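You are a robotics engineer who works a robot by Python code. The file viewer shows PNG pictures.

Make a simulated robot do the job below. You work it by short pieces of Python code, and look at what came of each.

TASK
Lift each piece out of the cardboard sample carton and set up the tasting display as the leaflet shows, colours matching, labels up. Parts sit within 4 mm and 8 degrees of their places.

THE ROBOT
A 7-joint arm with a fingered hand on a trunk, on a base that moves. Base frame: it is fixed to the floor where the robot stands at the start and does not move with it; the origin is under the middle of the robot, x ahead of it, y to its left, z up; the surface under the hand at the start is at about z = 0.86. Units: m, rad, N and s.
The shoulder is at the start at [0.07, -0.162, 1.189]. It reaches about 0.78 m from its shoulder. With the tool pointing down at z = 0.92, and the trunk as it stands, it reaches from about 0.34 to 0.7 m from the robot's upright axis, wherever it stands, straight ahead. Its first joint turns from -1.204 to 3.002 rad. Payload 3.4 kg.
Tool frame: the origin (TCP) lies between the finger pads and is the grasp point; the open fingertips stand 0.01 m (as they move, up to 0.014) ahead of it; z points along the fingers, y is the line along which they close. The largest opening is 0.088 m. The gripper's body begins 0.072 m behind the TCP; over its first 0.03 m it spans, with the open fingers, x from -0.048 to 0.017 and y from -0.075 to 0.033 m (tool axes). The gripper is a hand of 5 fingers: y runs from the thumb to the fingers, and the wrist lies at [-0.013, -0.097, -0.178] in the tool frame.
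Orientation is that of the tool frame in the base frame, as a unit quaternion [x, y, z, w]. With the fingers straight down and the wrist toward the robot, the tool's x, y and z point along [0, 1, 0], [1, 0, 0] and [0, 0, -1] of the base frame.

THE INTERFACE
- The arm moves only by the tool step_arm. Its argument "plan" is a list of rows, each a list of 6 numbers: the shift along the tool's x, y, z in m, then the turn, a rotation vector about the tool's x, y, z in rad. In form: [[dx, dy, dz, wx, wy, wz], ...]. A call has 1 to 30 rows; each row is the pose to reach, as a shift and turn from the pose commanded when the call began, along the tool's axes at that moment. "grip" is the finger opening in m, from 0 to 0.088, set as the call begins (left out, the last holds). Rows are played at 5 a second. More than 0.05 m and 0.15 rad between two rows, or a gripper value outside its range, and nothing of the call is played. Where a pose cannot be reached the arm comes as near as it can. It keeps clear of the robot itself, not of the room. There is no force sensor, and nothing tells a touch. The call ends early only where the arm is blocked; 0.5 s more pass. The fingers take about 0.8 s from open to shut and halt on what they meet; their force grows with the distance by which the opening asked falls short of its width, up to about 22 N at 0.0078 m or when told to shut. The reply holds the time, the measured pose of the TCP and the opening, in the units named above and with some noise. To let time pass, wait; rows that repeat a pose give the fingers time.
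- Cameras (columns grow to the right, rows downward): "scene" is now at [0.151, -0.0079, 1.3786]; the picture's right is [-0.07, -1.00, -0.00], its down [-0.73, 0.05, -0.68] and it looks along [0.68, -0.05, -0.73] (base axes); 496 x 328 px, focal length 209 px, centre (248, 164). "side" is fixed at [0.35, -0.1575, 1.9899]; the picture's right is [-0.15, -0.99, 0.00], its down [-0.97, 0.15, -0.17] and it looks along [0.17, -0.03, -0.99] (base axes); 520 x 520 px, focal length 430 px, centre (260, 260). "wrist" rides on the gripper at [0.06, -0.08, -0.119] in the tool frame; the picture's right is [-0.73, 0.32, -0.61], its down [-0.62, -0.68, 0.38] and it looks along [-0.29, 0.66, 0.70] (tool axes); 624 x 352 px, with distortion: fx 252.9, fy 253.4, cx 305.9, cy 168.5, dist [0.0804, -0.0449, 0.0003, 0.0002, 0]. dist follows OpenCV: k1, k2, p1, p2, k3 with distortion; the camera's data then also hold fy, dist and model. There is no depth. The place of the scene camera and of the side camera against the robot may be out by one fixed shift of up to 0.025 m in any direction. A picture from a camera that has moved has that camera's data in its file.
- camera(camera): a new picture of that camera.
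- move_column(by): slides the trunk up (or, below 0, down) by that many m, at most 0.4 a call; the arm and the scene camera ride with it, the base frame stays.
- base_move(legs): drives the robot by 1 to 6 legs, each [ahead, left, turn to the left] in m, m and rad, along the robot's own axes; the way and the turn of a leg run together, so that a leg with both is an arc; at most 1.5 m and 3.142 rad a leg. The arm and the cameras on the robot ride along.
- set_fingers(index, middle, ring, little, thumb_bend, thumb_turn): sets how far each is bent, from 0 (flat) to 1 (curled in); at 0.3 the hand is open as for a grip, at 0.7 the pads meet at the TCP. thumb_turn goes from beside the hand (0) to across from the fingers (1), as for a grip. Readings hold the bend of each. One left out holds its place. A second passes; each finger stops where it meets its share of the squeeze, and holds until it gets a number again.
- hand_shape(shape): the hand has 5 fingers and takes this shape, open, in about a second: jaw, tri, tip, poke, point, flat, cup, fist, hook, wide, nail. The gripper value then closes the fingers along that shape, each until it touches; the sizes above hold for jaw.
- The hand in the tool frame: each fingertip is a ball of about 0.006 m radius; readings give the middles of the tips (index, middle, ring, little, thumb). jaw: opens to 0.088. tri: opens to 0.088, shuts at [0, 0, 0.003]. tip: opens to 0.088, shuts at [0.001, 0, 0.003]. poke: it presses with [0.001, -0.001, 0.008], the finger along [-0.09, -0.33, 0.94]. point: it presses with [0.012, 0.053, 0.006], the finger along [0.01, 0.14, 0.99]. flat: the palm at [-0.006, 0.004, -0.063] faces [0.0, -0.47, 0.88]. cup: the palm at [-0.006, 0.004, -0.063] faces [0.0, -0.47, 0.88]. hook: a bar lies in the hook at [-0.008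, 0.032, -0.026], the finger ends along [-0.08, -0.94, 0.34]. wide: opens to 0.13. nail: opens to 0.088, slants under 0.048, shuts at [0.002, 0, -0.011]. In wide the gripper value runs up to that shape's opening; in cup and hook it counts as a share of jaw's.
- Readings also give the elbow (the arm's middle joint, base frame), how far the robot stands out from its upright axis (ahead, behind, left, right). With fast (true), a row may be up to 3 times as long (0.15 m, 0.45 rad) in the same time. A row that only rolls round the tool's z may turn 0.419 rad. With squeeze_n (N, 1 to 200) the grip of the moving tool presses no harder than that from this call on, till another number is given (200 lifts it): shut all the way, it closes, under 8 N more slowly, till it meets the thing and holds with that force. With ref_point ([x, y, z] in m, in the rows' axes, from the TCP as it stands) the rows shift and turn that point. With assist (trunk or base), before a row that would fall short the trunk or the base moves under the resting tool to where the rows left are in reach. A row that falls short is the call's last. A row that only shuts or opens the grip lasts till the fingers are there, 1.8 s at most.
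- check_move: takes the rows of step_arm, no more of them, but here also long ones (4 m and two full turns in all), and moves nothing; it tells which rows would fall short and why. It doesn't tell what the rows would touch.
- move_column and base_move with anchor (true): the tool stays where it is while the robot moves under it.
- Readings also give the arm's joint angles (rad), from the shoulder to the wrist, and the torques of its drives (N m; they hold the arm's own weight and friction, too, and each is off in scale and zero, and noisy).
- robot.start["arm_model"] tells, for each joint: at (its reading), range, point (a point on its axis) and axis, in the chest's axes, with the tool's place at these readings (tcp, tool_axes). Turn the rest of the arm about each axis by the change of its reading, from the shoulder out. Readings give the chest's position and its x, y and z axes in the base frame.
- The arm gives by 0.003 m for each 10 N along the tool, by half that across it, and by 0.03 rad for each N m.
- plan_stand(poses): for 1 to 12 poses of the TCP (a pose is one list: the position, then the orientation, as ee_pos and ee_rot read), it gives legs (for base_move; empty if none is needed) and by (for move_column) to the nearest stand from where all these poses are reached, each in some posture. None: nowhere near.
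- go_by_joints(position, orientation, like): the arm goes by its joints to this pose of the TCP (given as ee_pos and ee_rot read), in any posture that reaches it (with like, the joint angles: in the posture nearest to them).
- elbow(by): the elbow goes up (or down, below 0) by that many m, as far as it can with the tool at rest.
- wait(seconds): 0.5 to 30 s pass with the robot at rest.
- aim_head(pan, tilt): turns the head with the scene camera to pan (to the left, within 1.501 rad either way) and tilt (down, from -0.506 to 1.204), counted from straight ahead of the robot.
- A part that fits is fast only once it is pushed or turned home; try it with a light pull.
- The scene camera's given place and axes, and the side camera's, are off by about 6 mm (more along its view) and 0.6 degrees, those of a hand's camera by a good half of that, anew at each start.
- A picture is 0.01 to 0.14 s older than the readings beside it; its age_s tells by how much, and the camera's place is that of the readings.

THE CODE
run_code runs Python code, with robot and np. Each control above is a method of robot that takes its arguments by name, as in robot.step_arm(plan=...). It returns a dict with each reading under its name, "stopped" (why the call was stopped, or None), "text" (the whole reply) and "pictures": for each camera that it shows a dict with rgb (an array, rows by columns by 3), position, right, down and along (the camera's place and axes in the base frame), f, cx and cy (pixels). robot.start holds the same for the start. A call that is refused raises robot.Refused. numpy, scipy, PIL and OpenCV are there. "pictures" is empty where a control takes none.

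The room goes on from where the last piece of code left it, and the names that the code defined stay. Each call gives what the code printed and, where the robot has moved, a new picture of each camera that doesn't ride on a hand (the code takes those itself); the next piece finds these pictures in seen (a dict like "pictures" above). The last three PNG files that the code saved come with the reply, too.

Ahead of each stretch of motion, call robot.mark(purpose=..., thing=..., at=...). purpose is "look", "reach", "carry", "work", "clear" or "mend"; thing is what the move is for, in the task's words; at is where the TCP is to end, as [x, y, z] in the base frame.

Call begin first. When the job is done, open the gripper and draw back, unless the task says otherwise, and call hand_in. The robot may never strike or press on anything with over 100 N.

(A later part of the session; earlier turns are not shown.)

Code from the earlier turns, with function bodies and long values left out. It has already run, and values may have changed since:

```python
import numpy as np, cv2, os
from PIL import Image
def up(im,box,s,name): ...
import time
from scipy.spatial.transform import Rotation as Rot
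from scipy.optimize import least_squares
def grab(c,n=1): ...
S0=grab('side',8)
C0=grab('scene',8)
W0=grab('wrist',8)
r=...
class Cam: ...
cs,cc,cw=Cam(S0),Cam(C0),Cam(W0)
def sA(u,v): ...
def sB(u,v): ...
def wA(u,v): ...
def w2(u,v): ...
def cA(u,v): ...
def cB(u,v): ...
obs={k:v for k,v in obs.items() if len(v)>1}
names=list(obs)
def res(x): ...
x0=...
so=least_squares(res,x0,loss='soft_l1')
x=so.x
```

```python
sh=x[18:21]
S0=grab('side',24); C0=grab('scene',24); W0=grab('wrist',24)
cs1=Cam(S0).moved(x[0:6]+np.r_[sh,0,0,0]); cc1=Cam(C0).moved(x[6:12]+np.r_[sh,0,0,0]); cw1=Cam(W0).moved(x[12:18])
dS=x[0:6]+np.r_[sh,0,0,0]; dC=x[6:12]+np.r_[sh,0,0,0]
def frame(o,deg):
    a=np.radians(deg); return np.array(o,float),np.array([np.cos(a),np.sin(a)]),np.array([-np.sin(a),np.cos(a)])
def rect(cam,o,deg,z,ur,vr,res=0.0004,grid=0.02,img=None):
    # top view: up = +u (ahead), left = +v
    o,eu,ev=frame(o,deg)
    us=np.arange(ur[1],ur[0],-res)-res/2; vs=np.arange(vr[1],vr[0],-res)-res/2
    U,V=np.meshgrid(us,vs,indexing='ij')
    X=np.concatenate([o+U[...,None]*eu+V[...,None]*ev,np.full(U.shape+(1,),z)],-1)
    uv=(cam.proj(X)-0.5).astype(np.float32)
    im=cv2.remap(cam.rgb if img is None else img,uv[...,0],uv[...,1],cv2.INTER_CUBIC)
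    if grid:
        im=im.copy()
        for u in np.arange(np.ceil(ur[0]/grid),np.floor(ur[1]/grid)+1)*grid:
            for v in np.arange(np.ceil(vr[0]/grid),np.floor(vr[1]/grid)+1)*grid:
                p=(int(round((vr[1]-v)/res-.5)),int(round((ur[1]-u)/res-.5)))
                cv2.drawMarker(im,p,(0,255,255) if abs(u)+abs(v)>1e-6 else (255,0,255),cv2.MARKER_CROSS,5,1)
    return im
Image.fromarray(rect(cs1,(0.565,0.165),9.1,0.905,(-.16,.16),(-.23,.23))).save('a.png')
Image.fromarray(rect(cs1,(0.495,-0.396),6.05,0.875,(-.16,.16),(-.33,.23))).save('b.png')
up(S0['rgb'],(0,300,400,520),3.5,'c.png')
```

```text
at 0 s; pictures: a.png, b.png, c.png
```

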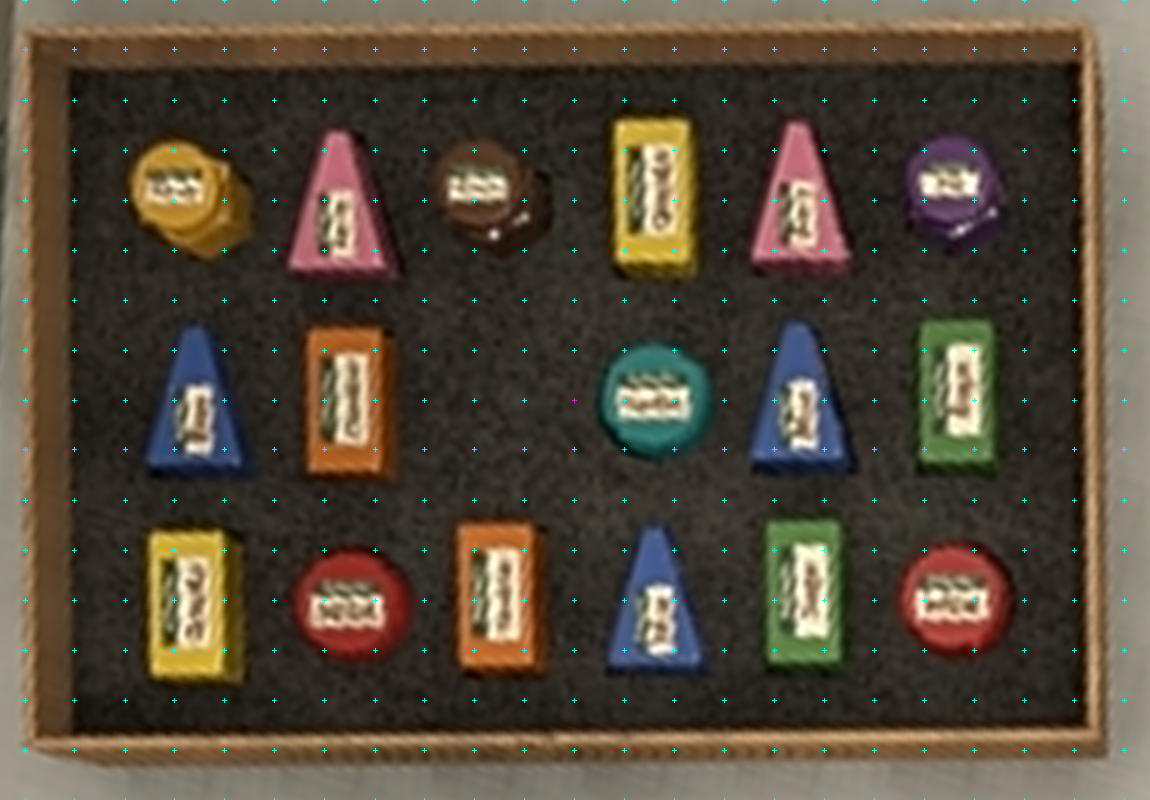

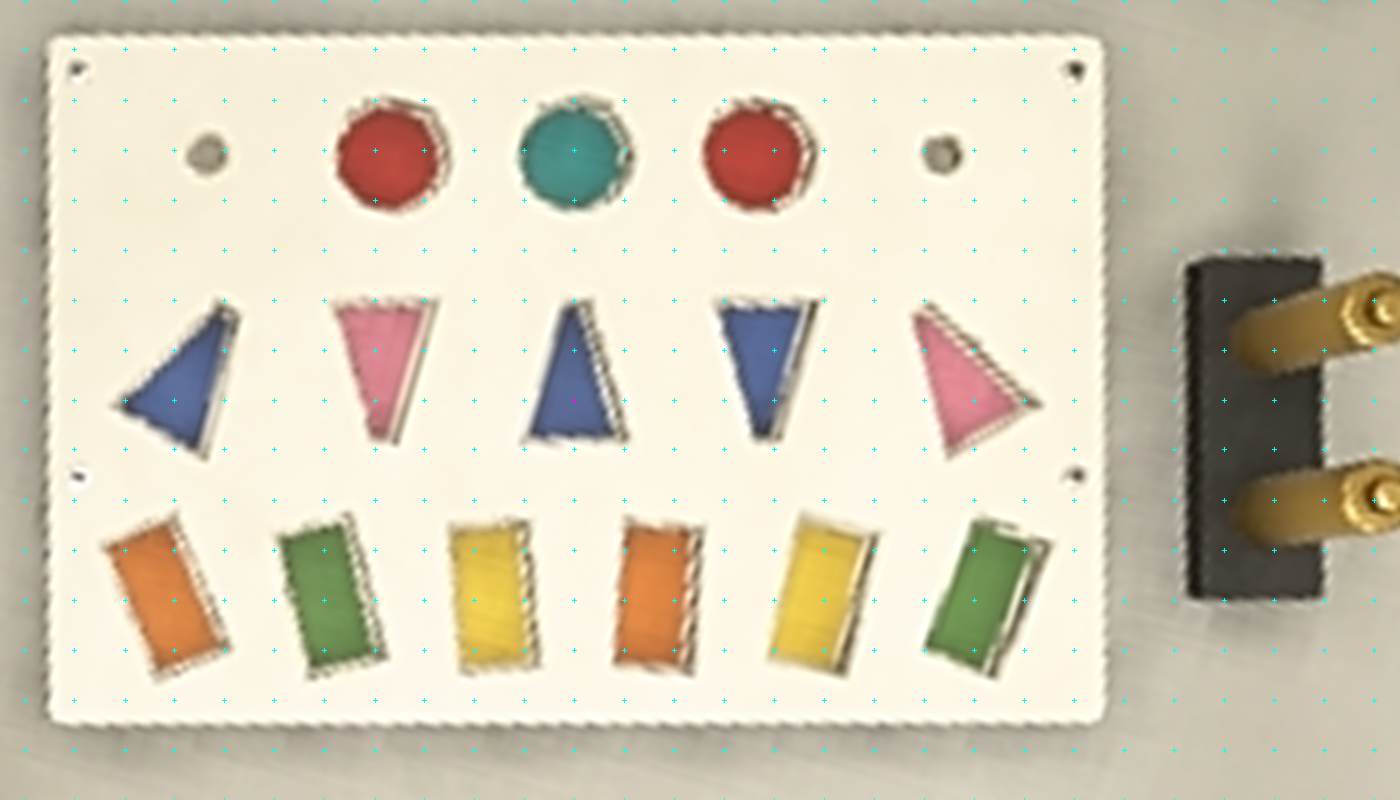

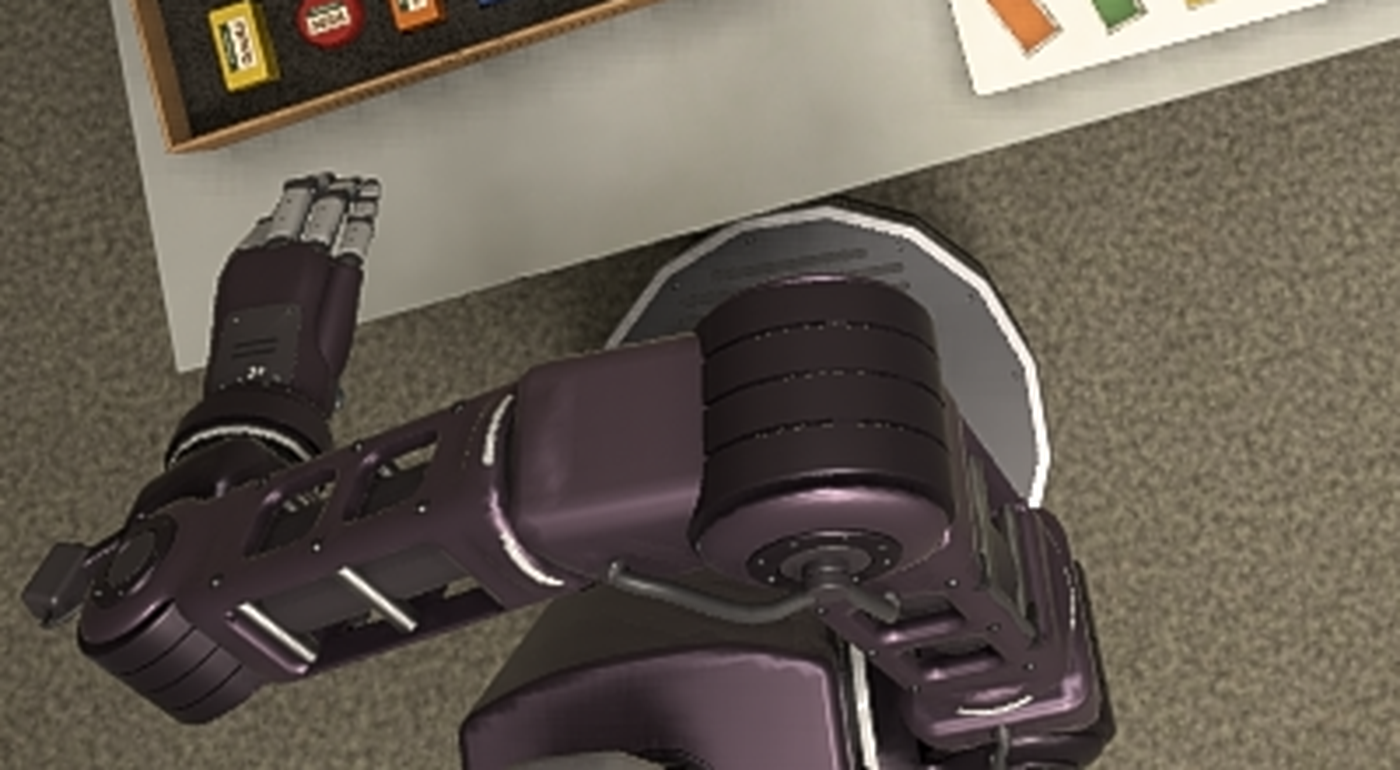

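```python
AM=robot.start['arm_model']
qa=np.array(AM['at']); JP=np.array(AM['point']); JA=np.array(AM['axis']); JA/=np.linalg.norm(JA,axis=1,keepdims=True); RG=np.array(AM['range'])
T0p=np.array(AM['tcp']); T0R=Rot.from_matrix(np.array(AM['tool_axes']).T).as_matrix()
def rv(a,t):
    K=np.array([[0,-a[2],a[1]],[a[2],0,-a[0]],[-a[1],a[0],0]]); return np.eye(3)+np.sin(t)*K+(1-np.cos(t))*K@K
def fk(q,full=False):
    R=np.eye(3);t=np.zeros(3);ax=[];pt=[]
    for i in range(7):
        ax.append(R@JA[i]); pt.append(R@JP[i]+t)
        Ri=rv(JA[i],q[i]-qa[i]); ti=JP[i]-Ri@JP[i]
        t=R@ti+t; R=R@Ri
    p=R@T0p+t; Rr=R@T0R
    if full: return p,Rr,np.array(ax),np.array(pt)
    return p,Rr
def Rz(a): return rv(np.array([0,0,1.]),a)
RD=np.array([[0,1,0],[1,0,0],[0,0,-1.]]).T
def Rtool(yaw,lean=0): return Rz(np.radians(yaw))@RD@rv(np.array([1.,0,0]),np.radians(lean))
# analytic-ish reach test by the elbow circle
SH=JP[1].copy(); EL=JP[3].copy(); WR=JP[5].copy()
wt=T0R.T@(WR-T0p); print('wrist in tool',wt, np.linalg.norm(EL-SH),np.linalg.norm(WR-EL))
for i in range(7):
    print(i,[round(float(np.linalg.norm(np.cross(P_-JP[i],JA[i]))),4) for P_ in (SH,EL,WR)])
def ik(p,R,q0,iters=60,w=None):
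    q=np.array(q0,float); mid=RG.mean(1); half=(RG[:,1]-RG[:,0])/2
    for it in range(iters):
        pp,RR,ax,pt=fk(q,True)
        e=np.r_[p-pp,0.3*Rot.from_matrix(R@RR.T).as_rotvec()]
        J=np.vstack([np.cross(ax,pp-pt).T,0.3*ax.T])
        Ji=J.T@np.linalg.inv(J@J.T+1e-4*np.eye(6))
        m=(q-mid)/half; g=-0.15*m**7/half
        dq=Ji@e+(np.eye(7)-Ji@J)@g*(it<iters-10)
        dq*=min(1,0.4/max(np.abs(dq).max(),1e-9))
        q=np.clip(q+dq,RG[:,0],RG[:,1])
    pp,RR=fk(q); err=np.linalg.norm(np.r_[p-pp,0.3*Rot.from_matrix(R@RR.T).as_rotvec()])
    return q,err,np.min(np.minimum(q-RG[:,0],RG[:,1]-q))
def tochest(p,R,st):
    B=Rz(st[2]); return B.T@(np.array(p)-[st[0],st[1],st[3]]),B.T@R
for p,y in [((.51,0,.9),0),((.51,0,.9),99),((.5,-.4,.89),0),((.5,-.4,.89),96),((.5,-.4,.89),-84),((.5,-.4,.89),45),((.5,-.4,.89),-45)]:
    pc,Rc=tochest(p,Rtool(y),(0,0,0,1.189)); print(p,y,ik(pc,Rc,qa))
def quat(R): return list(Rot.from_matrix(R).as_quat())
r=robot.plan_stand(poses=[[.47,.2425,.9]+quat(Rtool(9)),[.59,-.47,.89]+quat(Rtool(6))]); print(r['text'])
```

```text
wrist in tool [-0.0126 -0.0969 -0.1778] 0.31017333863502844 0.2626576669354999
0 [0.0, 0.3056, 0.223]
1 [0.0, 0.3102, 0.3757]
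2 [0.0001, 0.0285, 0.2836]
3 [0.3102, 0.0, 0.2627]
4 [0.3286, 0.0286, 0.0]
5 [0.2064, 0.2612, 0.0]
6 [0.3699, 0.2605, 0.0]
(0.51, 0, 0.9) 0 (array([ 1.7333,  0.2927, -2.1841,  1.8502, -2.3172,  1.0781, -1.2355]), np.float64(1.614164296507058e-16), np.float64(0.33566104150870624))
(0.51, 0, 0.9) 99 (array([ 1.8756,  0.1491, -2.5656,  1.33  , -2.8623, -0.6877, -1.8716]), np.float64(0.0636483961998876), np.float64(0.0))
(0.5, -0.4, 0.89) 0 (array([ 1.6116,  1.3261, -2.0535,  1.6247, -1.9422,  0.5319, -2.589 ]), np.float64(1.817490272258219e-16), np.float64(0.41300403076247116))
(0.5, -0.4, 0.89) 96 (array([ 0.9684,  0.8994, -0.9273,  0.4349, -0.565 ,  1.2945, -3.002 ]), np.float64(0.7621710008697914), np.float64(0.0))
(0.5, -0.4, 0.89) -84 (array([ 1.7923,  0.8973, -2.3749,  1.5465, -1.9868,  1.3078, -0.8755]), np.float64(1.4644532947639012e-16), np.float64(0.10596349749435996))
(0.5, -0.4, 0.89) 45 (array([ 0.7481,  1.0254, -0.5652,  1.0694, -1.4903,  1.2367, -3.002 ]), np.float64(0.35593492588417036), np.float64(0.0))
(0.5, -0.4, 0.89) -45 (array([ 1.6191,  1.1917, -2.0666,  1.7338, -2.3552,  1.0794, -1.4653]), np.float64(1.7432375287074042e-16), np.float64(0.33436950044069014))
legs: [[0.15, 0.0, 0.0], [0.0, 0.0, 0.262]]
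by: 0.0
at 0 s; pictures: scene, side
```

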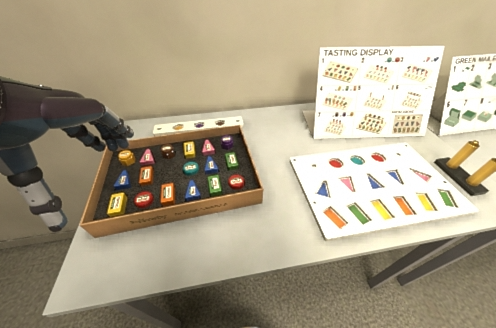

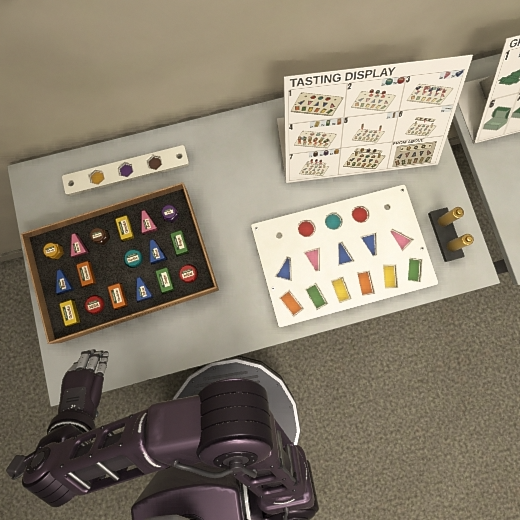

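```python
# bring the model to zero readings
def chain(q):
    R=np.eye(3);t=np.zeros(3);ax=[];pt=[]
    for i in range(7):
        ax.append(R@JA[i]); pt.append(R@JP[i]+t)
        Ri=rv(JA[i],q[i]-qa[i]); ti=JP[i]-Ri@JP[i]; t=R@ti+t; R=R@Ri
    return np.array(ax),np.array(pt),R@T0p+t,R@T0R
A0,P0,p00,R00=chain(np.zeros(7)); print(A0,P0,p00,R00,sep='\n')
```

```text
[[ 0.     -1.      0.0004]
 [-1.      0.     -0.0003]
 [ 0.0003 -0.0005 -1.    ]
 [-0.0001 -1.      0.0005]
 [ 0.0003 -0.0005 -1.    ]
 [-0.0001 -1.      0.0005]
 [ 0.0003 -0.0004 -1.    ]]
[[ 0.0697 -0.0947  0.0001]
 [ 0.0697 -0.1612  0.0001]
 [ 0.0697 -0.1612 -0.0925]
 [ 0.0982 -0.1614 -0.3087]
 [ 0.0696 -0.1614 -0.3922]
 [ 0.0696 -0.1615 -0.5698]
 [ 0.0696 -0.1615 -0.6248]]
[ 0.04   -0.149  -0.7701]
[[ 0.0002  0.7988 -0.6016]
 [ 1.     -0.0004 -0.0002]
 [-0.0004 -0.6016 -0.7988]]
at 0 s; pictures: none, as the robot has not moved
```

```python
S_=P0[1]; 
def Ry_(t): 
    t=np.asarray(t,float); c,s=np.cos(t),np.sin(t); M=np.zeros(t.shape+(3,3)); M[...,0,0]=c;M[...,0,2]=s;M[...,1,1]=1;M[...,2,0]=-s;M[...,2,2]=c; return M
u0=np.array([0.0285,0,-0.3088]); f0=np.array([-0.0286,0,-0.2611])
q4s=np.linspace(0.22,2.6,600); L4=np.linalg.norm(u0+Ry_(-q4s)@f0,axis=1)
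PSI=np.radians(np.arange(-180,180,3.0))
def wrapto(q,i):
    m=RG[i].mean(); return (q-m+np.pi)%(2*np.pi)-np.pi+m
def allik(pc,Rc):
    # returns q[branch,psi,7], margin, elbow
    W=pc+Rc@wt-S_; L=np.linalg.norm(W)
    if L>L4.max() or L<L4.min(): return None
    i0=np.argmax(L4); q4=np.interp(-L,-L4[i0:],q4s[i0:])
    w0=u0+Ry_(-q4)@f0; a=w0/np.linalg.norm(w0); b=u0-a*(a@u0); b/=np.linalg.norm(b); F0=np.stack([a,b,np.cross(a,b)],1)
    A=W/L; up_=np.array([0,0,1.])-A*A[2]; up_/=np.linalg.norm(up_); sd=np.cross(A,up_)
    B=np.cos(PSI)[:,None]*up_+np.sin(PSI)[:,None]*sd
    F=np.stack([np.tile(A,(len(PSI),1)),B,np.cross(A,B)],2); R3=F@F0.T
    e=Rot.from_matrix(R3).as_euler('YXZ')
    el=S_+R3@u0
    R4=R3@Ry_(-q4); Rw=np.swapaxes(R4,1,2)@Rc@R00.T
    import warnings
    with warnings.catch_warnings():
        warnings.simplefilter('ignore'); z=Rot.from_matrix(Rw).as_euler('ZYZ')
    out=[]
    for sb in (0,1):
        es=e if sb==0 else np.stack([e[:,0]+np.pi,np.pi-e[:,1],e[:,2]+np.pi],1)
        for wb in (0,1):
            zz=z if wb==0 else np.stack([z[:,0]+np.pi,-z[:,1],z[:,2]+np.pi],1)
            q=np.concatenate([-es,np.full((len(PSI),1),q4),-zz],1)
            for i in range(7): q[:,i]=wrapto(q[:,i],i)
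            out.append(q)
    q=np.array(out); m=np.minimum(q-RG[:,0],RG[:,1]-q).min(-1)
    return q,m,el,L
pc,Rc=fk(qa); q,m,el,L=allik(pc,Rc); k=np.unravel_index(np.argmin(np.abs(q-qa).sum(-1)),m.shape); print(k,q[k],qa,np.degrees(PSI[k[1]]))
def best(p,yaw,st,lean=0,br=None):
    pc,Rc=tochest(p,Rtool(yaw,lean),st); o=allik(pc,Rc)
    if o is None: return -9,None,None
    q,m,el,L=o; m=m.copy(); m[:,el[:,2]+st[3]<0.99]=-9
    if br is not None: m[[b for b in range(4) if b not in br]]=-9
    k=np.unravel_index(np.argmax(m),m.shape); return m[k],k,q[k]
def cpos(u,v,z=0.9):
    o,eu,ev=frame((0.565,0.165),9.1); return np.r_[o+u*eu+v*ev,z]
def bpos(u,v,z=0.89):
    o,eu,ev=frame((0.495,-0.396),6.05); return np.r_[o+u*eu+v*ev,z]
pts={'cNL':cpos(-.08,.151),'cML':cpos(0,.151),'cFL':cpos(.08,.151),'cNR':cpos(-.08,-.151),'cFR':cpos(.08,-.151),'bNL':bpos(-.079,.163),'bNR':bpos(-.079,-.163),'bML':bpos(0.01,.15),'bMR':bpos(.01,-.15),'bF':bpos(.098,0)}
yaws=np.arange(-180,180,10)
def show(st,lean=0):
    print('stand',st,lean); print('     '+''.join('|' if y%90==0 else ' ' for y in yaws))
    for n,p in pts.items():
        s=''
        for y in yaws:
            m0=best(p,y,st,lean,[0])[0]; m1=best(p,y,st,lean,[1])[0]; m2=best(p,y,st,lean,[2,3])[0]
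            s+=('B' if m1>.03 else 'a') if m0>.03 else ('b' if m1>.03 else ('c' if m2>.03 else '.'))
        print(n.ljust(4),s)
for st in [(0.12,0,0.3,1.189),(0.12,0,0.3,1.05),(0.12,0,0.3,1.35),(0.12,-0.05,0.7,1.189)]: show(st)
```

```text
(np.int64(1), np.int64(73)) [ 2.5548 -0.0808 -1.5998  1.9195 -1.27    1.4059 -1.1716] [ 2.5515 -0.0805 -1.5972  1.9195 -1.2722  1.4099 -1.1704] 39.0
stand (0.12, 0, 0.3, 1.189) 0
     |        |        |        |        
cNL  ...................BBBBBBBBBBBBBBBBB
cML  ..................BBBBBBBBBBBBBBB...
cFL  ..................BBBBBBBBBBB.......
cNR  BBBBBBBBBBBbbbbbB.B...BBBBBBBBBBBBBB
cFR  ..........BBBBBBBBBBBBBBBBBBBBBBB...
bNL  BBBBBB.................BBBBBBBBBBBBB
bNR  BBBBBBBBBBBBBBBBBBBBBBBc...........B
bML  BBBBBBBBBBBa.......BBBBBBBBBBBBBBBBB
bMR  .BBBBBBBBBBBBBBBBBBBBBBB............
bF   bBBBBBBBBBBBBBBBBBBBBBBBBBBB........
stand (0.12, 0, 0.3, 1.05) 0
     |        |        |        |        
cNL  ..................BBBBBBBBBBBBBBBBB.
cML  ..................BBBBBBBBBBBBBBB...
cFL  ..................BBBBBBBBBBBB......
cNR  BB......bbBBBBBB........BBaBBBBBBBBB
cFR  ............BBBBBBBBBBBBaBBBBBBB....
bNL  BBBB.....................BBBBBBBBBBB
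bNR  BBBBBBBBBBBBBBBBBBBBBcc.............
bML  BBBBBBbbbB...........BBBBBBBBBBBBBBB
bMR  ..BBBBBBBBBBBBBBBBBBBBB.............
bF   ..bBBBBBBBBBBBBBBBBBBBBBBBB.........
stand (0.12, 0, 0.3, 1.35) 0
     |        |        |        |        
cNL  ...................BBBBBBBBBBBBBB...
cML  ..................BBBBBBBBBBB.......
cFL  ......................B.............
cNR  BBBBBBBBBBBbbbbBBBBaaaaBBBBBBBBBBBBB
cFR  .........BBBBBBBBBBBBBBBBBBBBBB.....
bNL  BBBBBBBBB.BBBBBBBBBBBBBBBBBBBBBBBBBB
bNR  ..BBBBBBBBBBBBBBBBBBB...............
bML  BBBBBBBBBBBBBBaaaaBBBBBBBBBBBBBBBBBB
bMR  ....BBBBBBBBBBBBBBBBB...............
bF   ..BBBBBBBBBBBBBBBBBBBBBBBBB.........
stand (0.12, -0.05, 0.7, 1.189) 0
     |        |        |        |        
cNL  Bb.............BBBBBBBBBBBBBBBBBBBBB
cML  ...............BBBBBBBBBBBBBBBBBBBB.
cFL  ...............BBBBBBBBBBBBBBBB.....
cNR  BBBBBBBBBBB...............BBBBBBBBBB
cFR  ......BBBBb..BBBBBBBBBBBBBBBBBBBBBB.
bNL  BBB.....................BBBBBBBBBBBB
bNR  BBBBBBBBBBBBBBBBBBBBBccc..........BB
bML  BBBBBBBBB............BBBBBBBBBBBBBBB
bMR  BBBBBBBBBBBBBBBBBBBBBBcc............
bF   BBBBBBBBBBBBBBBBBBBBBBBBBBBBBBbb.bBB
at 0 s; pictures: none, as the robot has not moved
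```

```python
t0=time.time()
# fast table: wrist (x,y,z rel. shoulder, chest axes) x tool yaw -> best margin on the present branch
PS=np.radians(np.arange(-30,181,7.5))
def margin_tab(Wp,yaws):
    L=np.linalg.norm(Wp,axis=1); i0=np.argmax(L4); q4=np.interp(-L,-L4[i0:],q4s[i0:])
    E=Ry_(-q4); w0=u0+E@f0; a=w0/np.linalg.norm(w0,axis=1,keepdims=True); b=u0-a*(a@u0)[:,None]; b/=np.linalg.norm(b,axis=1,keepdims=True); F0=np.stack([a,b,np.cross(a,b)],2)
    A=Wp/L[:,None]; up_=np.array([0,0,1.])-A*A[:,2:3]; up_/=np.linalg.norm(up_,axis=1,keepdims=True)+1e-9; sd=np.cross(A,up_)
    out=np.full((len(Wp),len(yaws)),-9.)
    for ps in PS:
        B=np.cos(ps)*up_+np.sin(ps)*sd; F=np.stack([A,B,np.cross(A,B)],2); R3=F@np.swapaxes(F0,1,2)
        q1=-np.arctan2(R3[:,0,2],R3[:,2,2]); q2=np.arcsin(np.clip(R3[:,1,2],-1,1)); q3=-np.arctan2(R3[:,1,0],R3[:,1,1])
        q1=wrapto(q1,0)
        ms=np.min([np.minimum(q-RG[i,0],RG[i,1]-q) for i,q in ((0,q1),(1,q2),(2,q3),(3,q4))],0)
        el=R3@u0; ms[el[:,2]<Wp[:,2]-0.05]=-9
        R4=R3@E
        for j,y in enumerate(yaws):
            Rw=np.swapaxes(R4,1,2)@(Rtool(y)@R00.T)
            q6=np.arccos(np.clip(Rw[:,2,2],-1,1)); q5=-np.arctan2(-Rw[:,1,2],-Rw[:,0,2]); q7=-np.arctan2(-Rw[:,2,1],Rw[:,2,0])
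            mw=np.min([RG[4,1]-np.abs(q5),RG[5,1]-q6,RG[6,1]-np.abs(q7),q6],0)
            out[:,j]=np.maximum(out[:,j],np.minimum(ms,mw))
    out=np.minimum(out,((0.567-L)*12)[:,None])
    return out
gx=np.arange(-0.1,0.6,0.025); gy=np.arange(-0.6,0.6,0.025); gz=np.arange(-0.40,0.11,0.05); gyaw=np.arange(-180,181,10)
G=np.stack(np.meshgrid(gx,gy,gz,indexing='ij'),-1).reshape(-1,3)+1e-5
TAB=margin_tab(G,gyaw).reshape(len(gx),len(gy),len(gz),len(gyaw)); TAB=np.maximum(TAB,-0.5)
from scipy.interpolate import RegularGridInterpolator as RGI
TI=RGI((gx,gy,gz,gyaw),TAB,bounds_error=False,fill_value=-0.5)
def marg(p,yaw,ST):
    ST=np.atleast_2d(ST); W=np.array(p)+Rtool(yaw)@wt; c,s=np.cos(ST[:,2]),np.sin(ST[:,2]); dx=W[0]-ST[:,0]; dy=W[1]-ST[:,1]
    xx=c*dx+s*dy; yy=-s*dx+c*dy
    m=TI(np.stack([xx-S_[0],yy-S_[1],W[2]-ST[:,3],(yaw-np.degrees(ST[:,2])+180)%360-180],1))
    return np.minimum(m,(np.hypot(xx,yy)-0.22)*4)
print(time.time()-t0, marg((.5,-.4,.89),0,(0,0,0,1.189)),best((.5,-.4,.89),0,(0,0,0,1.189))[0],marg((.5,-.4,.89),-84,(0,0,0,1.189)))
CV=[.151,.0907,.0302,-.0302,-.0907,-.151]
grid_={'amber':(2,0),'pink1':(2,1),'brown':(2,2),'yellow2':(2,3),'pink2':(2,4),'purple':(2,5),'blue1':(1,0),'orange2':(1,1),'teal':(1,3),'blue2':(1,4),'green2':(1,5),'yellow1':(0,0),'red1':(0,1),'orange1':(0,2),'blue3':(0,3),'green1':(0,4),'red2':(0,5)}
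PC={n:cpos((i-1)*.08,CV[j]) for n,(i,j) in grid_.items()}
PK={'R1':(.0984,.0735,0),'R2':(.0984,0,0),'R3':(.0984,-.0735,0),'W1':(.012,.1526,-30),'W2':(.012,.0763,180),'W3':(.012,0,0),'W4':(.012,-.0763,180),'W5':(.012,-.1526,30)}
for i in range(6): PK['B%d'%(i+1)]=(-.079,.16375-.0655*i,22.5-9*i)
pairs=[('red1','R1'),('teal','R2'),('red2','R3'),('blue1','W1'),('blue3','W1'),('blue2','W1'),('blue1','W3'),('blue3','W3'),('blue2','W3'),('blue1','W4'),('blue3','W4'),('blue2','W4'),('pink1','W2'),('pink2','W2'),('pink1','W5'),('pink2','W5'),('orange2','B1'),('orange1','B4'),('green1','B2'),('green2','B6'),('yellow1','B3'),('yellow2','B5')]
ST=np.array([(x_,y_,h,z) for x_ in np.arange(-0.04,.161,.04) for y_ in np.arange(-.35,.31,.05) for h in np.arange(-.3,1.21,.15) for z in np.arange(1.1,1.41,.05)])
ST=ST[ST[:,0]+0.105*ST[:,1]<0.125]
MM={}
for a,b in pairs:
    s=''
    for g in (0,90,-90,180):
        u,v,th=PK[b]; m=np.minimum(marg(PC[a],9.5+g,ST),marg(bpos(u,v),6+th+g,ST)); MM[a,b,g]=m
        k=np.argmax(m); s+=f' | g{g}: {m[k]:.2f} n={np.sum(m>.12)}'
    print(a,b,s)
```

```text
3.988060712814331 [0.3912] 0.7949376435046536 [0.107]
red1 R1  | g0: 0.41 n=1119 | g90: 0.43 n=577 | g-90: 0.17 n=24 | g180: 0.35 n=92
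teal R2  | g0: 0.45 n=1311 | g90: 0.47 n=415 | g-90: 0.20 n=28 | g180: 0.21 n=16
red2 R3  | g0: 0.41 n=1340 | g90: 0.50 n=611 | g-90: 0.22 n=74 | g180: 0.32 n=120
blue1 W1  | g0: 0.49 n=935 | g90: 0.58 n=613 | g-90: 0.19 n=13 | g180: 0.14 n=3
blue3 W1  | g0: 0.54 n=918 | g90: 0.68 n=1940 | g-90: 0.28 n=189 | g180: 0.50 n=365
blue2 W1  | g0: 0.65 n=1297 | g90: 0.67 n=1490 | g-90: 0.35 n=389 | g180: 0.35 n=85
blue1 W3  | g0: 0.42 n=495 | g90: 0.34 n=99 | g-90: 0.10 n=0 | g180: 0.05 n=0
blue3 W3  | g0: 0.40 n=1330 | g90: 0.52 n=964 | g-90: 0.20 n=60 | g180: 0.41 n=219
blue2 W3  | g0: 0.47 n=1494 | g90: 0.59 n=772 | g-90: 0.22 n=92 | g180: 0.28 n=42
blue1 W4  | g0: 0.29 n=121 | g90: 0.50 n=460 | g-90: -0.28 n=0 | g180: -0.08 n=0
blue3 W4  | g0: 0.32 n=477 | g90: 0.59 n=1431 | g-90: 0.08 n=0 | g180: 0.30 n=105
blue2 W4  | g0: 0.38 n=552 | g90: 0.55 n=1171 | g-90: 0.09 n=0 | g180: 0.14 n=3
pink1 W2  | g0: 0.45 n=443 | g90: 0.50 n=520 | g-90: -0.04 n=0 | g180: -0.13 n=0
pink2 W2  | g0: 0.46 n=824 | g90: 0.42 n=510 | g-90: 0.15 n=2 | g180: -0.03 n=0
pink1 W5  | g0: 0.30 n=39 | g90: -0.01 n=0 | g-90: -0.04 n=0 | g180: -0.38 n=0
pink2 W5  | g0: 0.45 n=381 | g90: 0.35 n=45 | g-90: 0.10 n=0 | g180: -0.03 n=0
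orange2 B1  | g0: 0.53 n=1052 | g90: 0.57 n=720 | g-90: 0.20 n=12 | g180: 0.24 n=49
orange1 B4  | g0: 0.42 n=912 | g90: 0.47 n=612 | g-90: 0.16 n=17 | g180: 0.37 n=122
green1 B2  | g0: 0.54 n=1235 | g90: 0.67 n=1730 | g-90: 0.26 n=191 | g180: 0.46 n=473
green2 B6  | g0: 0.48 n=1095 | g90: 0.52 n=348 | g-90: 0.18 n=16 | g180: 0.17 n=4
yellow1 B3  | g0: 0.39 n=635 | g90: 0.41 n=370 | g-90: 0.15 n=6 | g180: 0.31 n=84
yellow2 B5  | g0: 0.51 n=510 | g90: 0.32 n=47 | g-90: 0.11 n=0 | g180: -0.23 n=0
at 0 s; pictures: none, as the robot has not moved
```

```python
def top(lst,n=4):
    m=np.min([np.max([MM[a,b,g] for g in gs],0) for a,b,gs in lst],0)
    for k in np.argsort(-m)[:n]: print('  ',ST[k],round(m[k],2),[(a,b,{g:round(float(MM[a,b,g][k]),2) for g in gs}) for a,b,gs in lst] if k==np.argmax(m) else '')
    return m
rd=[('red1','R1'),('teal','R2'),('red2','R3')]
wd=[('blue1','W1'),('pink1','W2'),('blue3','W3'),('blue2','W4'),('pink2','W5')]
wd2=[('blue2','W1'),('pink1','W2'),('blue3','W3'),('blue1','W4'),('pink2','W5')]
br=[('orange2','B1'),('orange1','B4'),('green1','B2'),('green2','B6'),('yellow1','B3'),('yellow2','B5')]
for nm,l in (('rd',rd),('wd',wd),('wd2',wd2),('br',br),('all',rd+wd+br),('all2',rd+wd2+br)):
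    for gs in ((0,),(90,),(0,90)):
        print(nm,gs); top([(a,b,gs) for a,b in l],3)
```

```text
rd (0,)
   [-0.04 -0.1   0.6   1.25] 0.29 [('red1', 'R1', {0: 0.35}), ('teal', 'R2', {0: 0.3}), ('red2', 'R3', {0: 0.29})]
   [-0.04 -0.05  0.45  1.1 ] 0.28 
   [ 0.  -0.   0.3  1.1] 0.28 
rd (90,)
   [ 0.12 -0.2   0.75  1.3 ] 0.29 [('red1', 'R1', {90: 0.3}), ('teal', 'R2', {90: 0.29}), ('red2', 'R3', {90: 0.33})]
   [ 0.12 -0.15  0.6   1.3 ] 0.29 
   [ 0.12 -0.15  0.75  1.3 ] 0.27 
rd (0, 90)
   [ 0.12 -0.2   0.75  1.3 ] 0.29 [('red1', 'R1', {0: 0.03, 90: 0.3}), ('teal', 'R2', {0: 0.23, 90: 0.29}), ('red2', 'R3', {0: 0.07, 90: 0.33})]
   [-0.04 -0.1   0.6   1.25] 0.29 
   [ 0.12 -0.15  0.6   1.3 ] 0.29 
wd (0,)
   [ 0.04 -0.05  0.6   1.2 ] 0.03 [('blue1', 'W1', {0: 0.03}), ('pink1', 'W2', {0: 0.16}), ('blue3', 'W3', {0: 0.16}), ('blue2', 'W4', {0: 0.05}), ('pink2', 'W5', {0: 0.08})]
   [ 0.08 -0.    0.3   1.2 ] 0.02 
   [ 0.04 -0.05  0.45  1.2 ] 0.01 
wd (90,)
   [ 0.12 -0.15  0.75  1.2 ] -0.05 [('blue1', 'W1', {90: 0.08}), ('pink1', 'W2', {90: -0.05}), ('blue3', 'W3', {90: 0.36}), ('blue2', 'W4', {90: 0.21}), ('pink2', 'W5', {90: -0.01})]
   [ 0.12 -0.15  0.75  1.15] -0.06 
   [ 0.12 -0.15  0.6   1.1 ] -0.07 
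wd (0, 90)
   [ 0.12 -0.05  0.45  1.15] 0.18 [('blue1', 'W1', {0: -0.09, 90: 0.2}), ('pink1', 'W2', {0: 0.21, 90: 0.04}), ('blue3', 'W3', {0: 0.19, 90: 0.19}), ('blue2', 'W4', {0: 0.2, 90: 0.34}), ('pink2', 'W5', {0: 0.18, 90: -0.42})]
   [ 0.08 -0.05  0.45  1.15] 0.18 
   [ 0.08 -0.05  0.45  1.1 ] 0.17 
wd2 (0,)
   [ 0.04 -0.05  0.6   1.2 ] 0.03 [('blue2', 'W1', {0: 0.03}), ('pink1', 'W2', {0: 0.16}), ('blue3', 'W3', {0: 0.16}), ('blue1', 'W4', {0: 0.05}), ('pink2', 'W5', {0: 0.08})]
   [ 0.08 -0.    0.3   1.2 ] 0.02 
   [ 0.04 -0.05  0.45  1.2 ] 0.01 
wd2 (90,)
   [ 0.12 -0.15  0.75  1.2 ] -0.05 [('blue2', 'W1', {90: 0.08}), ('pink1', 'W2', {90: -0.05}), ('blue3', 'W3', {90: 0.36}), ('blue1', 'W4', {90: 0.23}), ('pink2', 'W5', {90: -0.01})]
   [ 0.12 -0.15  0.75  1.15] -0.06 
   [ 0.12 -0.15  0.6   1.1 ] -0.07 
wd2 (0, 90)
   [ 0.12 -0.05  0.45  1.15] 0.18 [('blue2', 'W1', {0: -0.09, 90: 0.2}), ('pink1', 'W2', {0: 0.21, 90: 0.04}), ('blue3', 'W3', {0: 0.19, 90: 0.19}), ('blue1', 'W4', {0: 0.16, 90: 0.34}), ('pink2', 'W5', {0: 0.18, 90: -0.42})]
   [ 0.08 -0.05  0.45  1.15] 0.18 
   [ 0.08 -0.05  0.45  1.1 ] 0.17 
br (0,)
   [-0.04  0.05  0.3   1.1 ] 0.32 [('orange2', 'B1', {0: 0.36}), ('orange1', 'B4', {0: 0.33}), ('green1', 'B2', {0: 0.32}), ('green2', 'B6', {0: 0.34}), ('yellow1', 'B3', {0: 0.33}), ('yellow2', 'B5', {0: 0.46})]
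   [-0.04 -0.    0.45  1.15] 0.28 
   [-0.04  0.05  0.3   1.15] 0.28 
br (90,)
   [ 0.12 -0.1   0.45  1.3 ] 0.18 [('orange2', 'B1', {90: 0.24}), ('orange1', 'B4', {90: 0.32}), ('green1', 'B2', {90: 0.21}), ('green2', 'B6', {90: 0.18}), ('yellow1', 'B3', {90: 0.23}), ('yellow2', 'B5', {90: 0.2})]
   [ 0.12 -0.1   0.45  1.25] 0.13 
   [ 0.12 -0.1   0.3   1.2 ] 0.11 
br (0, 90)
   [-0.04  0.05  0.3   1.1 ] 0.32 [('orange2', 'B1', {0: 0.36, 90: 0.06}), ('orange1', 'B4', {0: 0.33, 90: -0.42}), ('green1', 'B2', {0: 0.32, 90: 0.03}), ('green2', 'B6', {0: 0.34, 90: -0.5}), ('yellow1', 'B3', {0: 0.33, 90: -0.12}), ('yellow2', 'B5', {0: 0.46, 90: -0.5})]
   [-0.04 -0.    0.45  1.15] 0.28 
   [-0.04  0.05  0.3   1.15] 0.28 
all (0,)
   [ 0.08 -0.    0.3   1.2 ] 0.02 [('red1', 'R1', {0: 0.2}), ('teal', 'R2', {0: 0.21}), ('red2', 'R3', {0: 0.12}), ('blue1', 'W1', {0: 0.03}), ('pink1', 'W2', {0: 0.06}), ('blue3', 'W3', {0: 0.18}), ('blue2', 'W4', {0: 0.02}), ('pink2', 'W5', {0: 0.06}), ('orange2', 'B1', {0: 0.05}), ('orange1', 'B4', {0: 0.23}), ('green1', 'B2', {0: 0.15}), ('green2', 'B6', {0: 0.28}), ('yellow1', 'B3', {0: 0.11}), ('yellow2', 'B5', {0: 0.41})]
   [ 0.04 -0.05  0.45  1.2 ] 0.01 
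   [ 0.08 -0.    0.45  1.2 ] -0.03 
all (90,)
   [ 0.12 -0.1   0.45  1.2 ] -0.11 [('red1', 'R1', {90: 0.22}), ('teal', 'R2', {90: 0.21}), ('red2', 'R3', {90: 0.09}), ('blue1', 'W1', {90: 0.17}), ('pink1', 'W2', {90: -0.1}), ('blue3', 'W3', {90: 0.25}), ('blue2', 'W4', {90: 0.18}), ('pink2', 'W5', {90: -0.11}), ('orange2', 'B1', {90: 0.11}), ('orange1', 'B4', {90: 0.27}), ('green1', 'B2', {90: 0.22}), ('green2', 'B6', {90: 0.09}), ('yellow1', 'B3', {90: 0.19}), ('yellow2', 'B5', {90: 0.26})]
   [ 0.12 -0.1   0.45  1.15] -0.13 
   [ 0.12 -0.1   0.45  1.1 ] -0.19 
all (0, 90)
   [ 0.04 -0.05  0.45  1.1 ] 0.15 [('red1', 'R1', {0: 0.29, 90: 0.07}), ('teal', 'R2', {0: 0.31, 90: -0.11}), ('red2', 'R3', {0: 0.17, 90: -0.46}), ('blue1', 'W1', {0: -0.01, 90: 0.15}), ('pink1', 'W2', {0: 0.17, 90: -0.5}), ('blue3', 'W3', {0: 0.25, 90: 0.15}), ('blue2', 'W4', {0: -0.02, 90: 0.3}), ('pink2', 'W5', {0: 0.2, 90: -0.5}), ('orange2', 'B1', {0: -0.08, 90: 0.3}), ('orange1', 'B4', {0: 0.28, 90: 0.13}), ('green1', 'B2', {0: 0.02, 90: 0.33}), ('green2', 'B6', {0: 0.28, 90: -0.25}), ('yellow1', 'B3', {0: 0.19, 90: 0.24}), ('yellow2', 'B5', {0: 0.38, 90: -0.01})]
   [ 0.08 -0.05  0.3   1.1 ] 0.14 
   [ 0.04 -0.05  0.45  1.15] 0.1 
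all2 (0,)
   [ 0.08 -0.    0.3   1.2 ] 0.02 [('red1', 'R1', {0: 0.2}), ('teal', 'R2', {0: 0.21}), ('red2', 'R3', {0: 0.12}), ('blue2', 'W1', {0: 0.03}), ('pink1', 'W2', {0: 0.06}), ('blue3', 'W3', {0: 0.18}), ('blue1', 'W4', {0: 0.02}), ('pink2', 'W5', {0: 0.06}), ('orange2', 'B1', {0: 0.05}), ('orange1', 'B4', {0: 0.23}), ('green1', 'B2', {0: 0.15}), ('green2', 'B6', {0: 0.28}), ('yellow1', 'B3', {0: 0.11}), ('yellow2', 'B5', {0: 0.41})]
   [ 0.04 -0.05  0.45  1.2 ] 0.01 
   [ 0.08 -0.    0.45  1.2 ] -0.03 
all2 (90,)
   [ 0.12 -0.1   0.45  1.2 ] -0.11 [('red1', 'R1', {90: 0.22}), ('teal', 'R2', {90: 0.21}), ('red2', 'R3', {90: 0.09}), ('blue2', 'W1', {90: 0.17}), ('pink1', 'W2', {90: -0.1}), ('blue3', 'W3', {90: 0.25}), ('blue1', 'W4', {90: 0.17}), ('pink2', 'W5', {90: -0.11}), ('orange2', 'B1', {90: 0.11}), ('orange1', 'B4', {90: 0.27}), ('green1', 'B2', {90: 0.22}), ('green2', 'B6', {90: 0.09}), ('yellow1', 'B3', {90: 0.19}), ('yellow2', 'B5', {90: 0.26})]
   [ 0.12 -0.1   0.45  1.15] -0.13 
   [ 0.12 -0.1   0.45  1.1 ] -0.19 
all2 (0, 90)
   [ 0.04 -0.05  0.45  1.1 ] 0.15 [('red1', 'R1', {0: 0.29, 90: 0.07}), ('teal', 'R2', {0: 0.31, 90: -0.11}), ('red2', 'R3', {0: 0.17, 90: -0.46}), ('blue2', 'W1', {0: -0.01, 90: 0.34}), ('pink1', 'W2', {0: 0.17, 90: -0.5}), ('blue3', 'W3', {0: 0.25, 90: 0.15}), ('blue1', 'W4', {0: -0.02, 90: 0.15}), ('pink2', 'W5', {0: 0.2, 90: -0.5}), ('orange2', 'B1', {0: -0.08, 90: 0.3}), ('orange1', 'B4', {0: 0.28, 90: 0.13}), ('green1', 'B2', {0: 0.02, 90: 0.33}), ('green2', 'B6', {0: 0.28, 90: -0.25}), ('yellow1', 'B3', {0: 0.19, 90: 0.24}), ('yellow2', 'B5', {0: 0.38, 90: -0.01})]
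   [ 0.08 -0.05  0.3   1.1 ] 0.14 
   [ 0.04 -0.05  0.45  1.15] 0.1
at 0 s; pictures: none, as the robot has not moved
```

```python
def pose(r): return np.array(r['ee_pos']),Rot.from_quat(r['ee_rot']).as_matrix()
def view(cam,box,s,lines=(),pts=(),img=None,gamma=1):
    x0,y0,x1,y1=box; src=cam.rgb if img is None else img
    if gamma!=1: src=(255*(src/255.)**gamma).astype(np.uint8)
    im=np.array(Image.fromarray(src).crop(box).resize((int((x1-x0)*s),int((y1-y0)*s)),Image.BICUBIC))
    for L_ in lines:
        col=(0,255,255)
        if isinstance(L_,tuple): L_,col=L_
        uv=(cam.proj(L_)-[x0,y0])*s-.5
        cv2.polylines(im,[np.round(uv*16).astype(np.int32)],False,col,1,cv2.LINE_AA,4)
    for X in pts:
        uv=(cam.proj(X)-[x0,y0])*s-.5; cv2.drawMarker(im,tuple(np.round(uv).astype(int)),(255,0,255),cv2.MARKER_CROSS,9,1)
    return im
def ball(cam,X,r=.006):
    d=X-cam.pos; d/=np.linalg.norm(d); a=np.cross(d,[0.1,0.2,1]); a/=np.linalg.norm(a); b=np.cross(d,a); t=np.linspace(0,2*np.pi,40)
    return X+r*(np.cos(t)[:,None]*a+np.sin(t)[:,None]*b)
def save(im,n): Image.fromarray(im).save(n)
p,R=pose(robot.start); tips=p+np.array(robot.start['fingertips'])@R.T
save(view(Cam(W0),(220,90,440,340),4.5,[ball(cw,t) for t in tips],[p],gamma=.6),'a.png')
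save(view(cc1,(0,70,160,250),6,[ball(cc1,t) for t in tips],[p],gamma=.6),'b.png')
save(view(cs1,(40,335,130,425),10,[ball(cs1,t) for t in tips],[p],gamma=.6),'c.png')
print(R.T@(cw.pos-p), R.T@cw.R)
```

```text
[ 0.06   -0.0802 -0.1168] [[-0.7254 -0.6241 -0.2903]
 [ 0.3234 -0.6813  0.6567]
 [-0.6076  0.3825  0.6961]]
at 0 s; pictures: a.png, b.png, c.png
```

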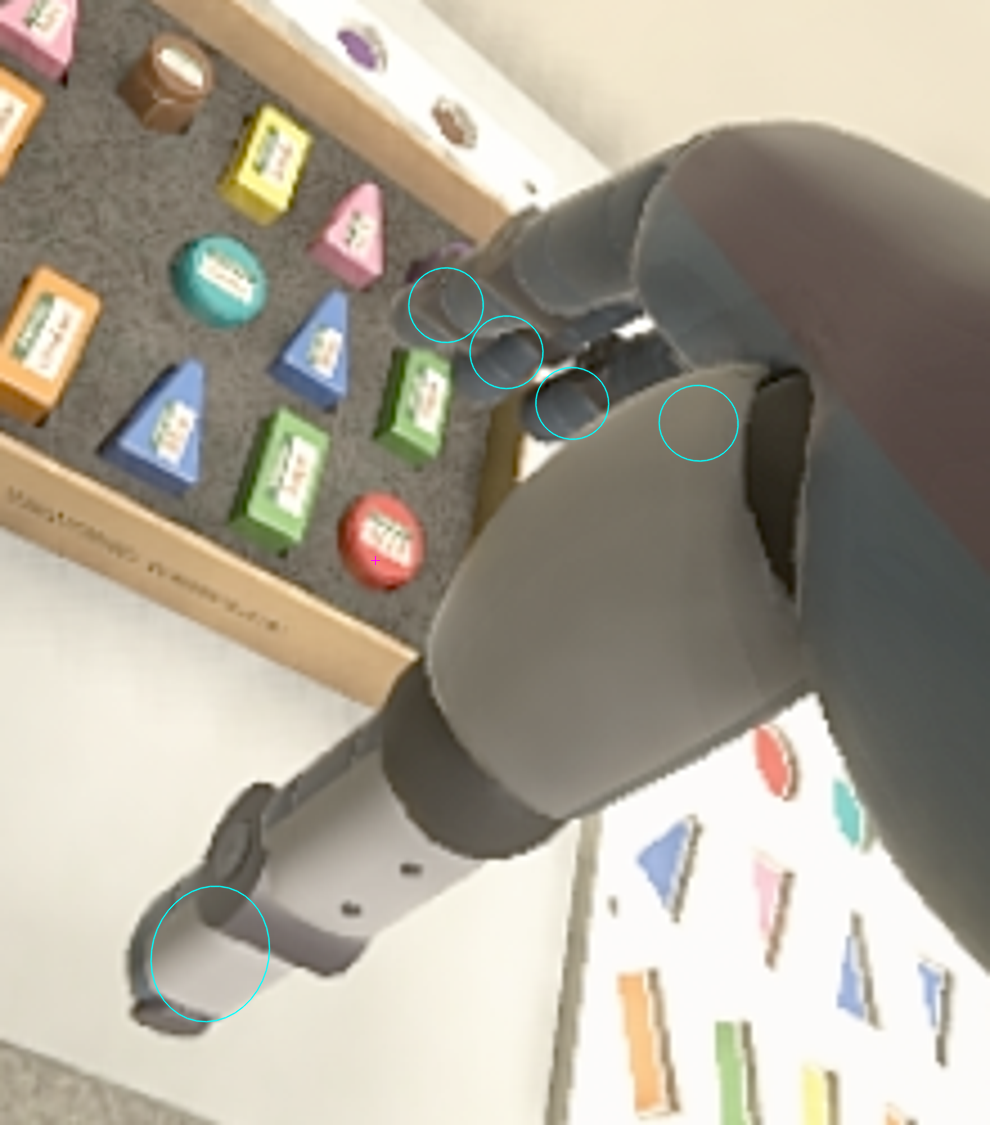

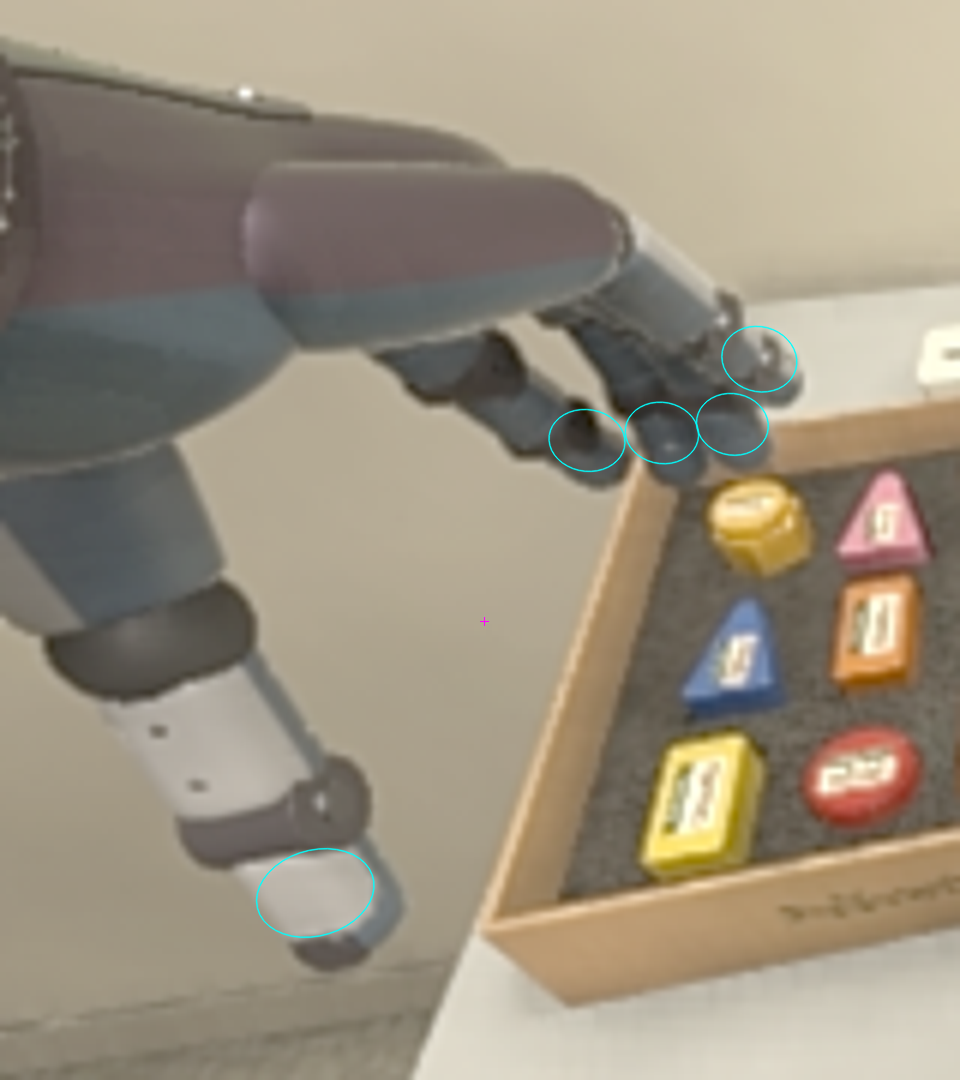

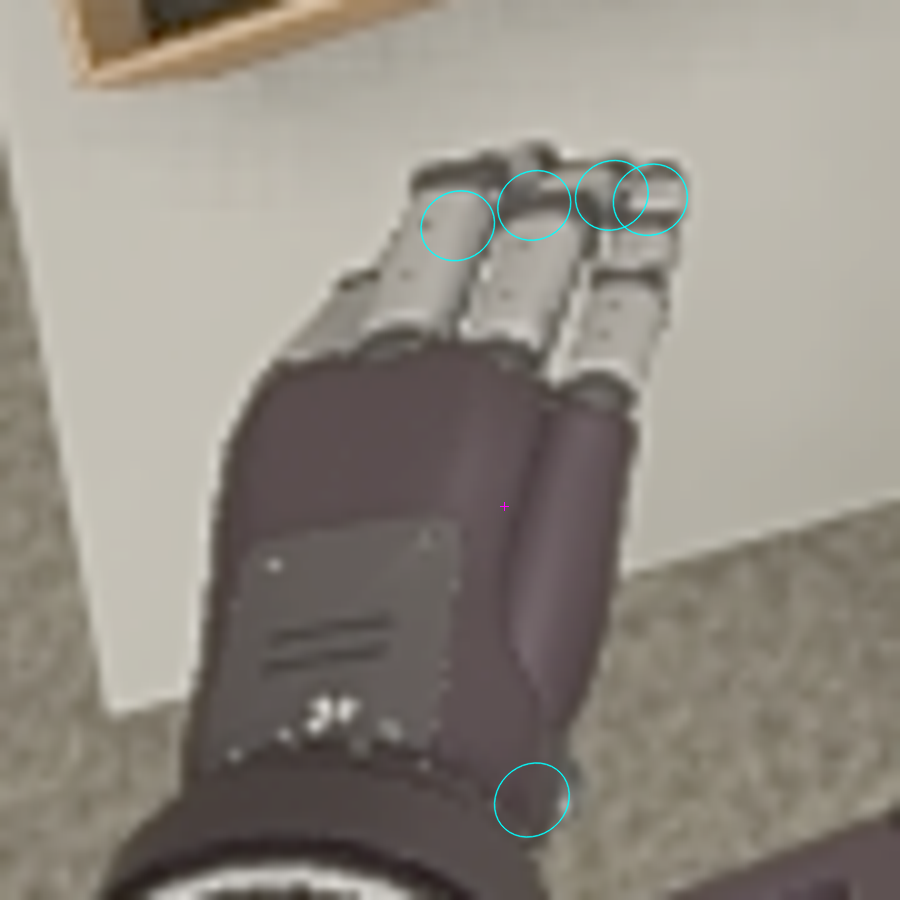

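```python
robot.mark(purpose='look',thing='display board and table edge',at=[0.297,0.153,1.193])
r=robot.aim_head(pan=-0.45,tilt=1.15); print(r['text'])
C1=grab('scene',16); save(view(Cam(C1),(0,0,496,328),2.5),'a.png')
W1=grab('wrist',1); p,R=pose(r); c=Cam(W1); print(R.T@(c.pos-p), R.T@c.R, c.pos)
```

```text
time_s: 1.2
ee_pos: [0.297, 0.1532, 1.1929]
ee_rot: [0.707, 0.707, 0.001, 0.0]
gripper_width: 0.0875
shape: jaw
bend: [0.3, 0.3, 0.3, 0.3, 0.3, 0.97]
fingertips: [[0.0045, 0.0488, 0.0023], [-0.0091, 0.0502, 0.0024], [-0.0234, 0.0498, 0.0007], [-0.0359, 0.048, -0.0158], [0.0001, -0.0496, 0.0007]]
joint angles: [2.552, -0.08, -1.597, 1.92, -1.272, 1.41, -1.171]
joint torques: [6.03, 5.02, 2.55, -3.2, -0.46, 0.15, -0.02]
elbow: [0.2402, -0.1085, 1.4456]
trunk travel left (down, up): [-0.675, 0.265]
robot x, y, heading: [-0.002, 0.0014, -0.001]
stands out: [0.361, 0.261, 0.261, 0.261]
chest position: [0.0, -0.0007, 1.1892]
chest axes: [[1.0, 0.0, -0.0002], [0.0, 1.0, 0.0004], [0.0002, -0.0004, 1.0]]
head pan, tilt: [-0.452, 1.148]
[ 0.06   -0.0801 -0.1168] [[-0.7255 -0.6241 -0.2902]
 [ 0.3235 -0.6813  0.6566]
 [-0.6075  0.3825  0.6962]] [0.2167 0.213  1.3097]
at 1 s; pictures: scene, side, a.png
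```

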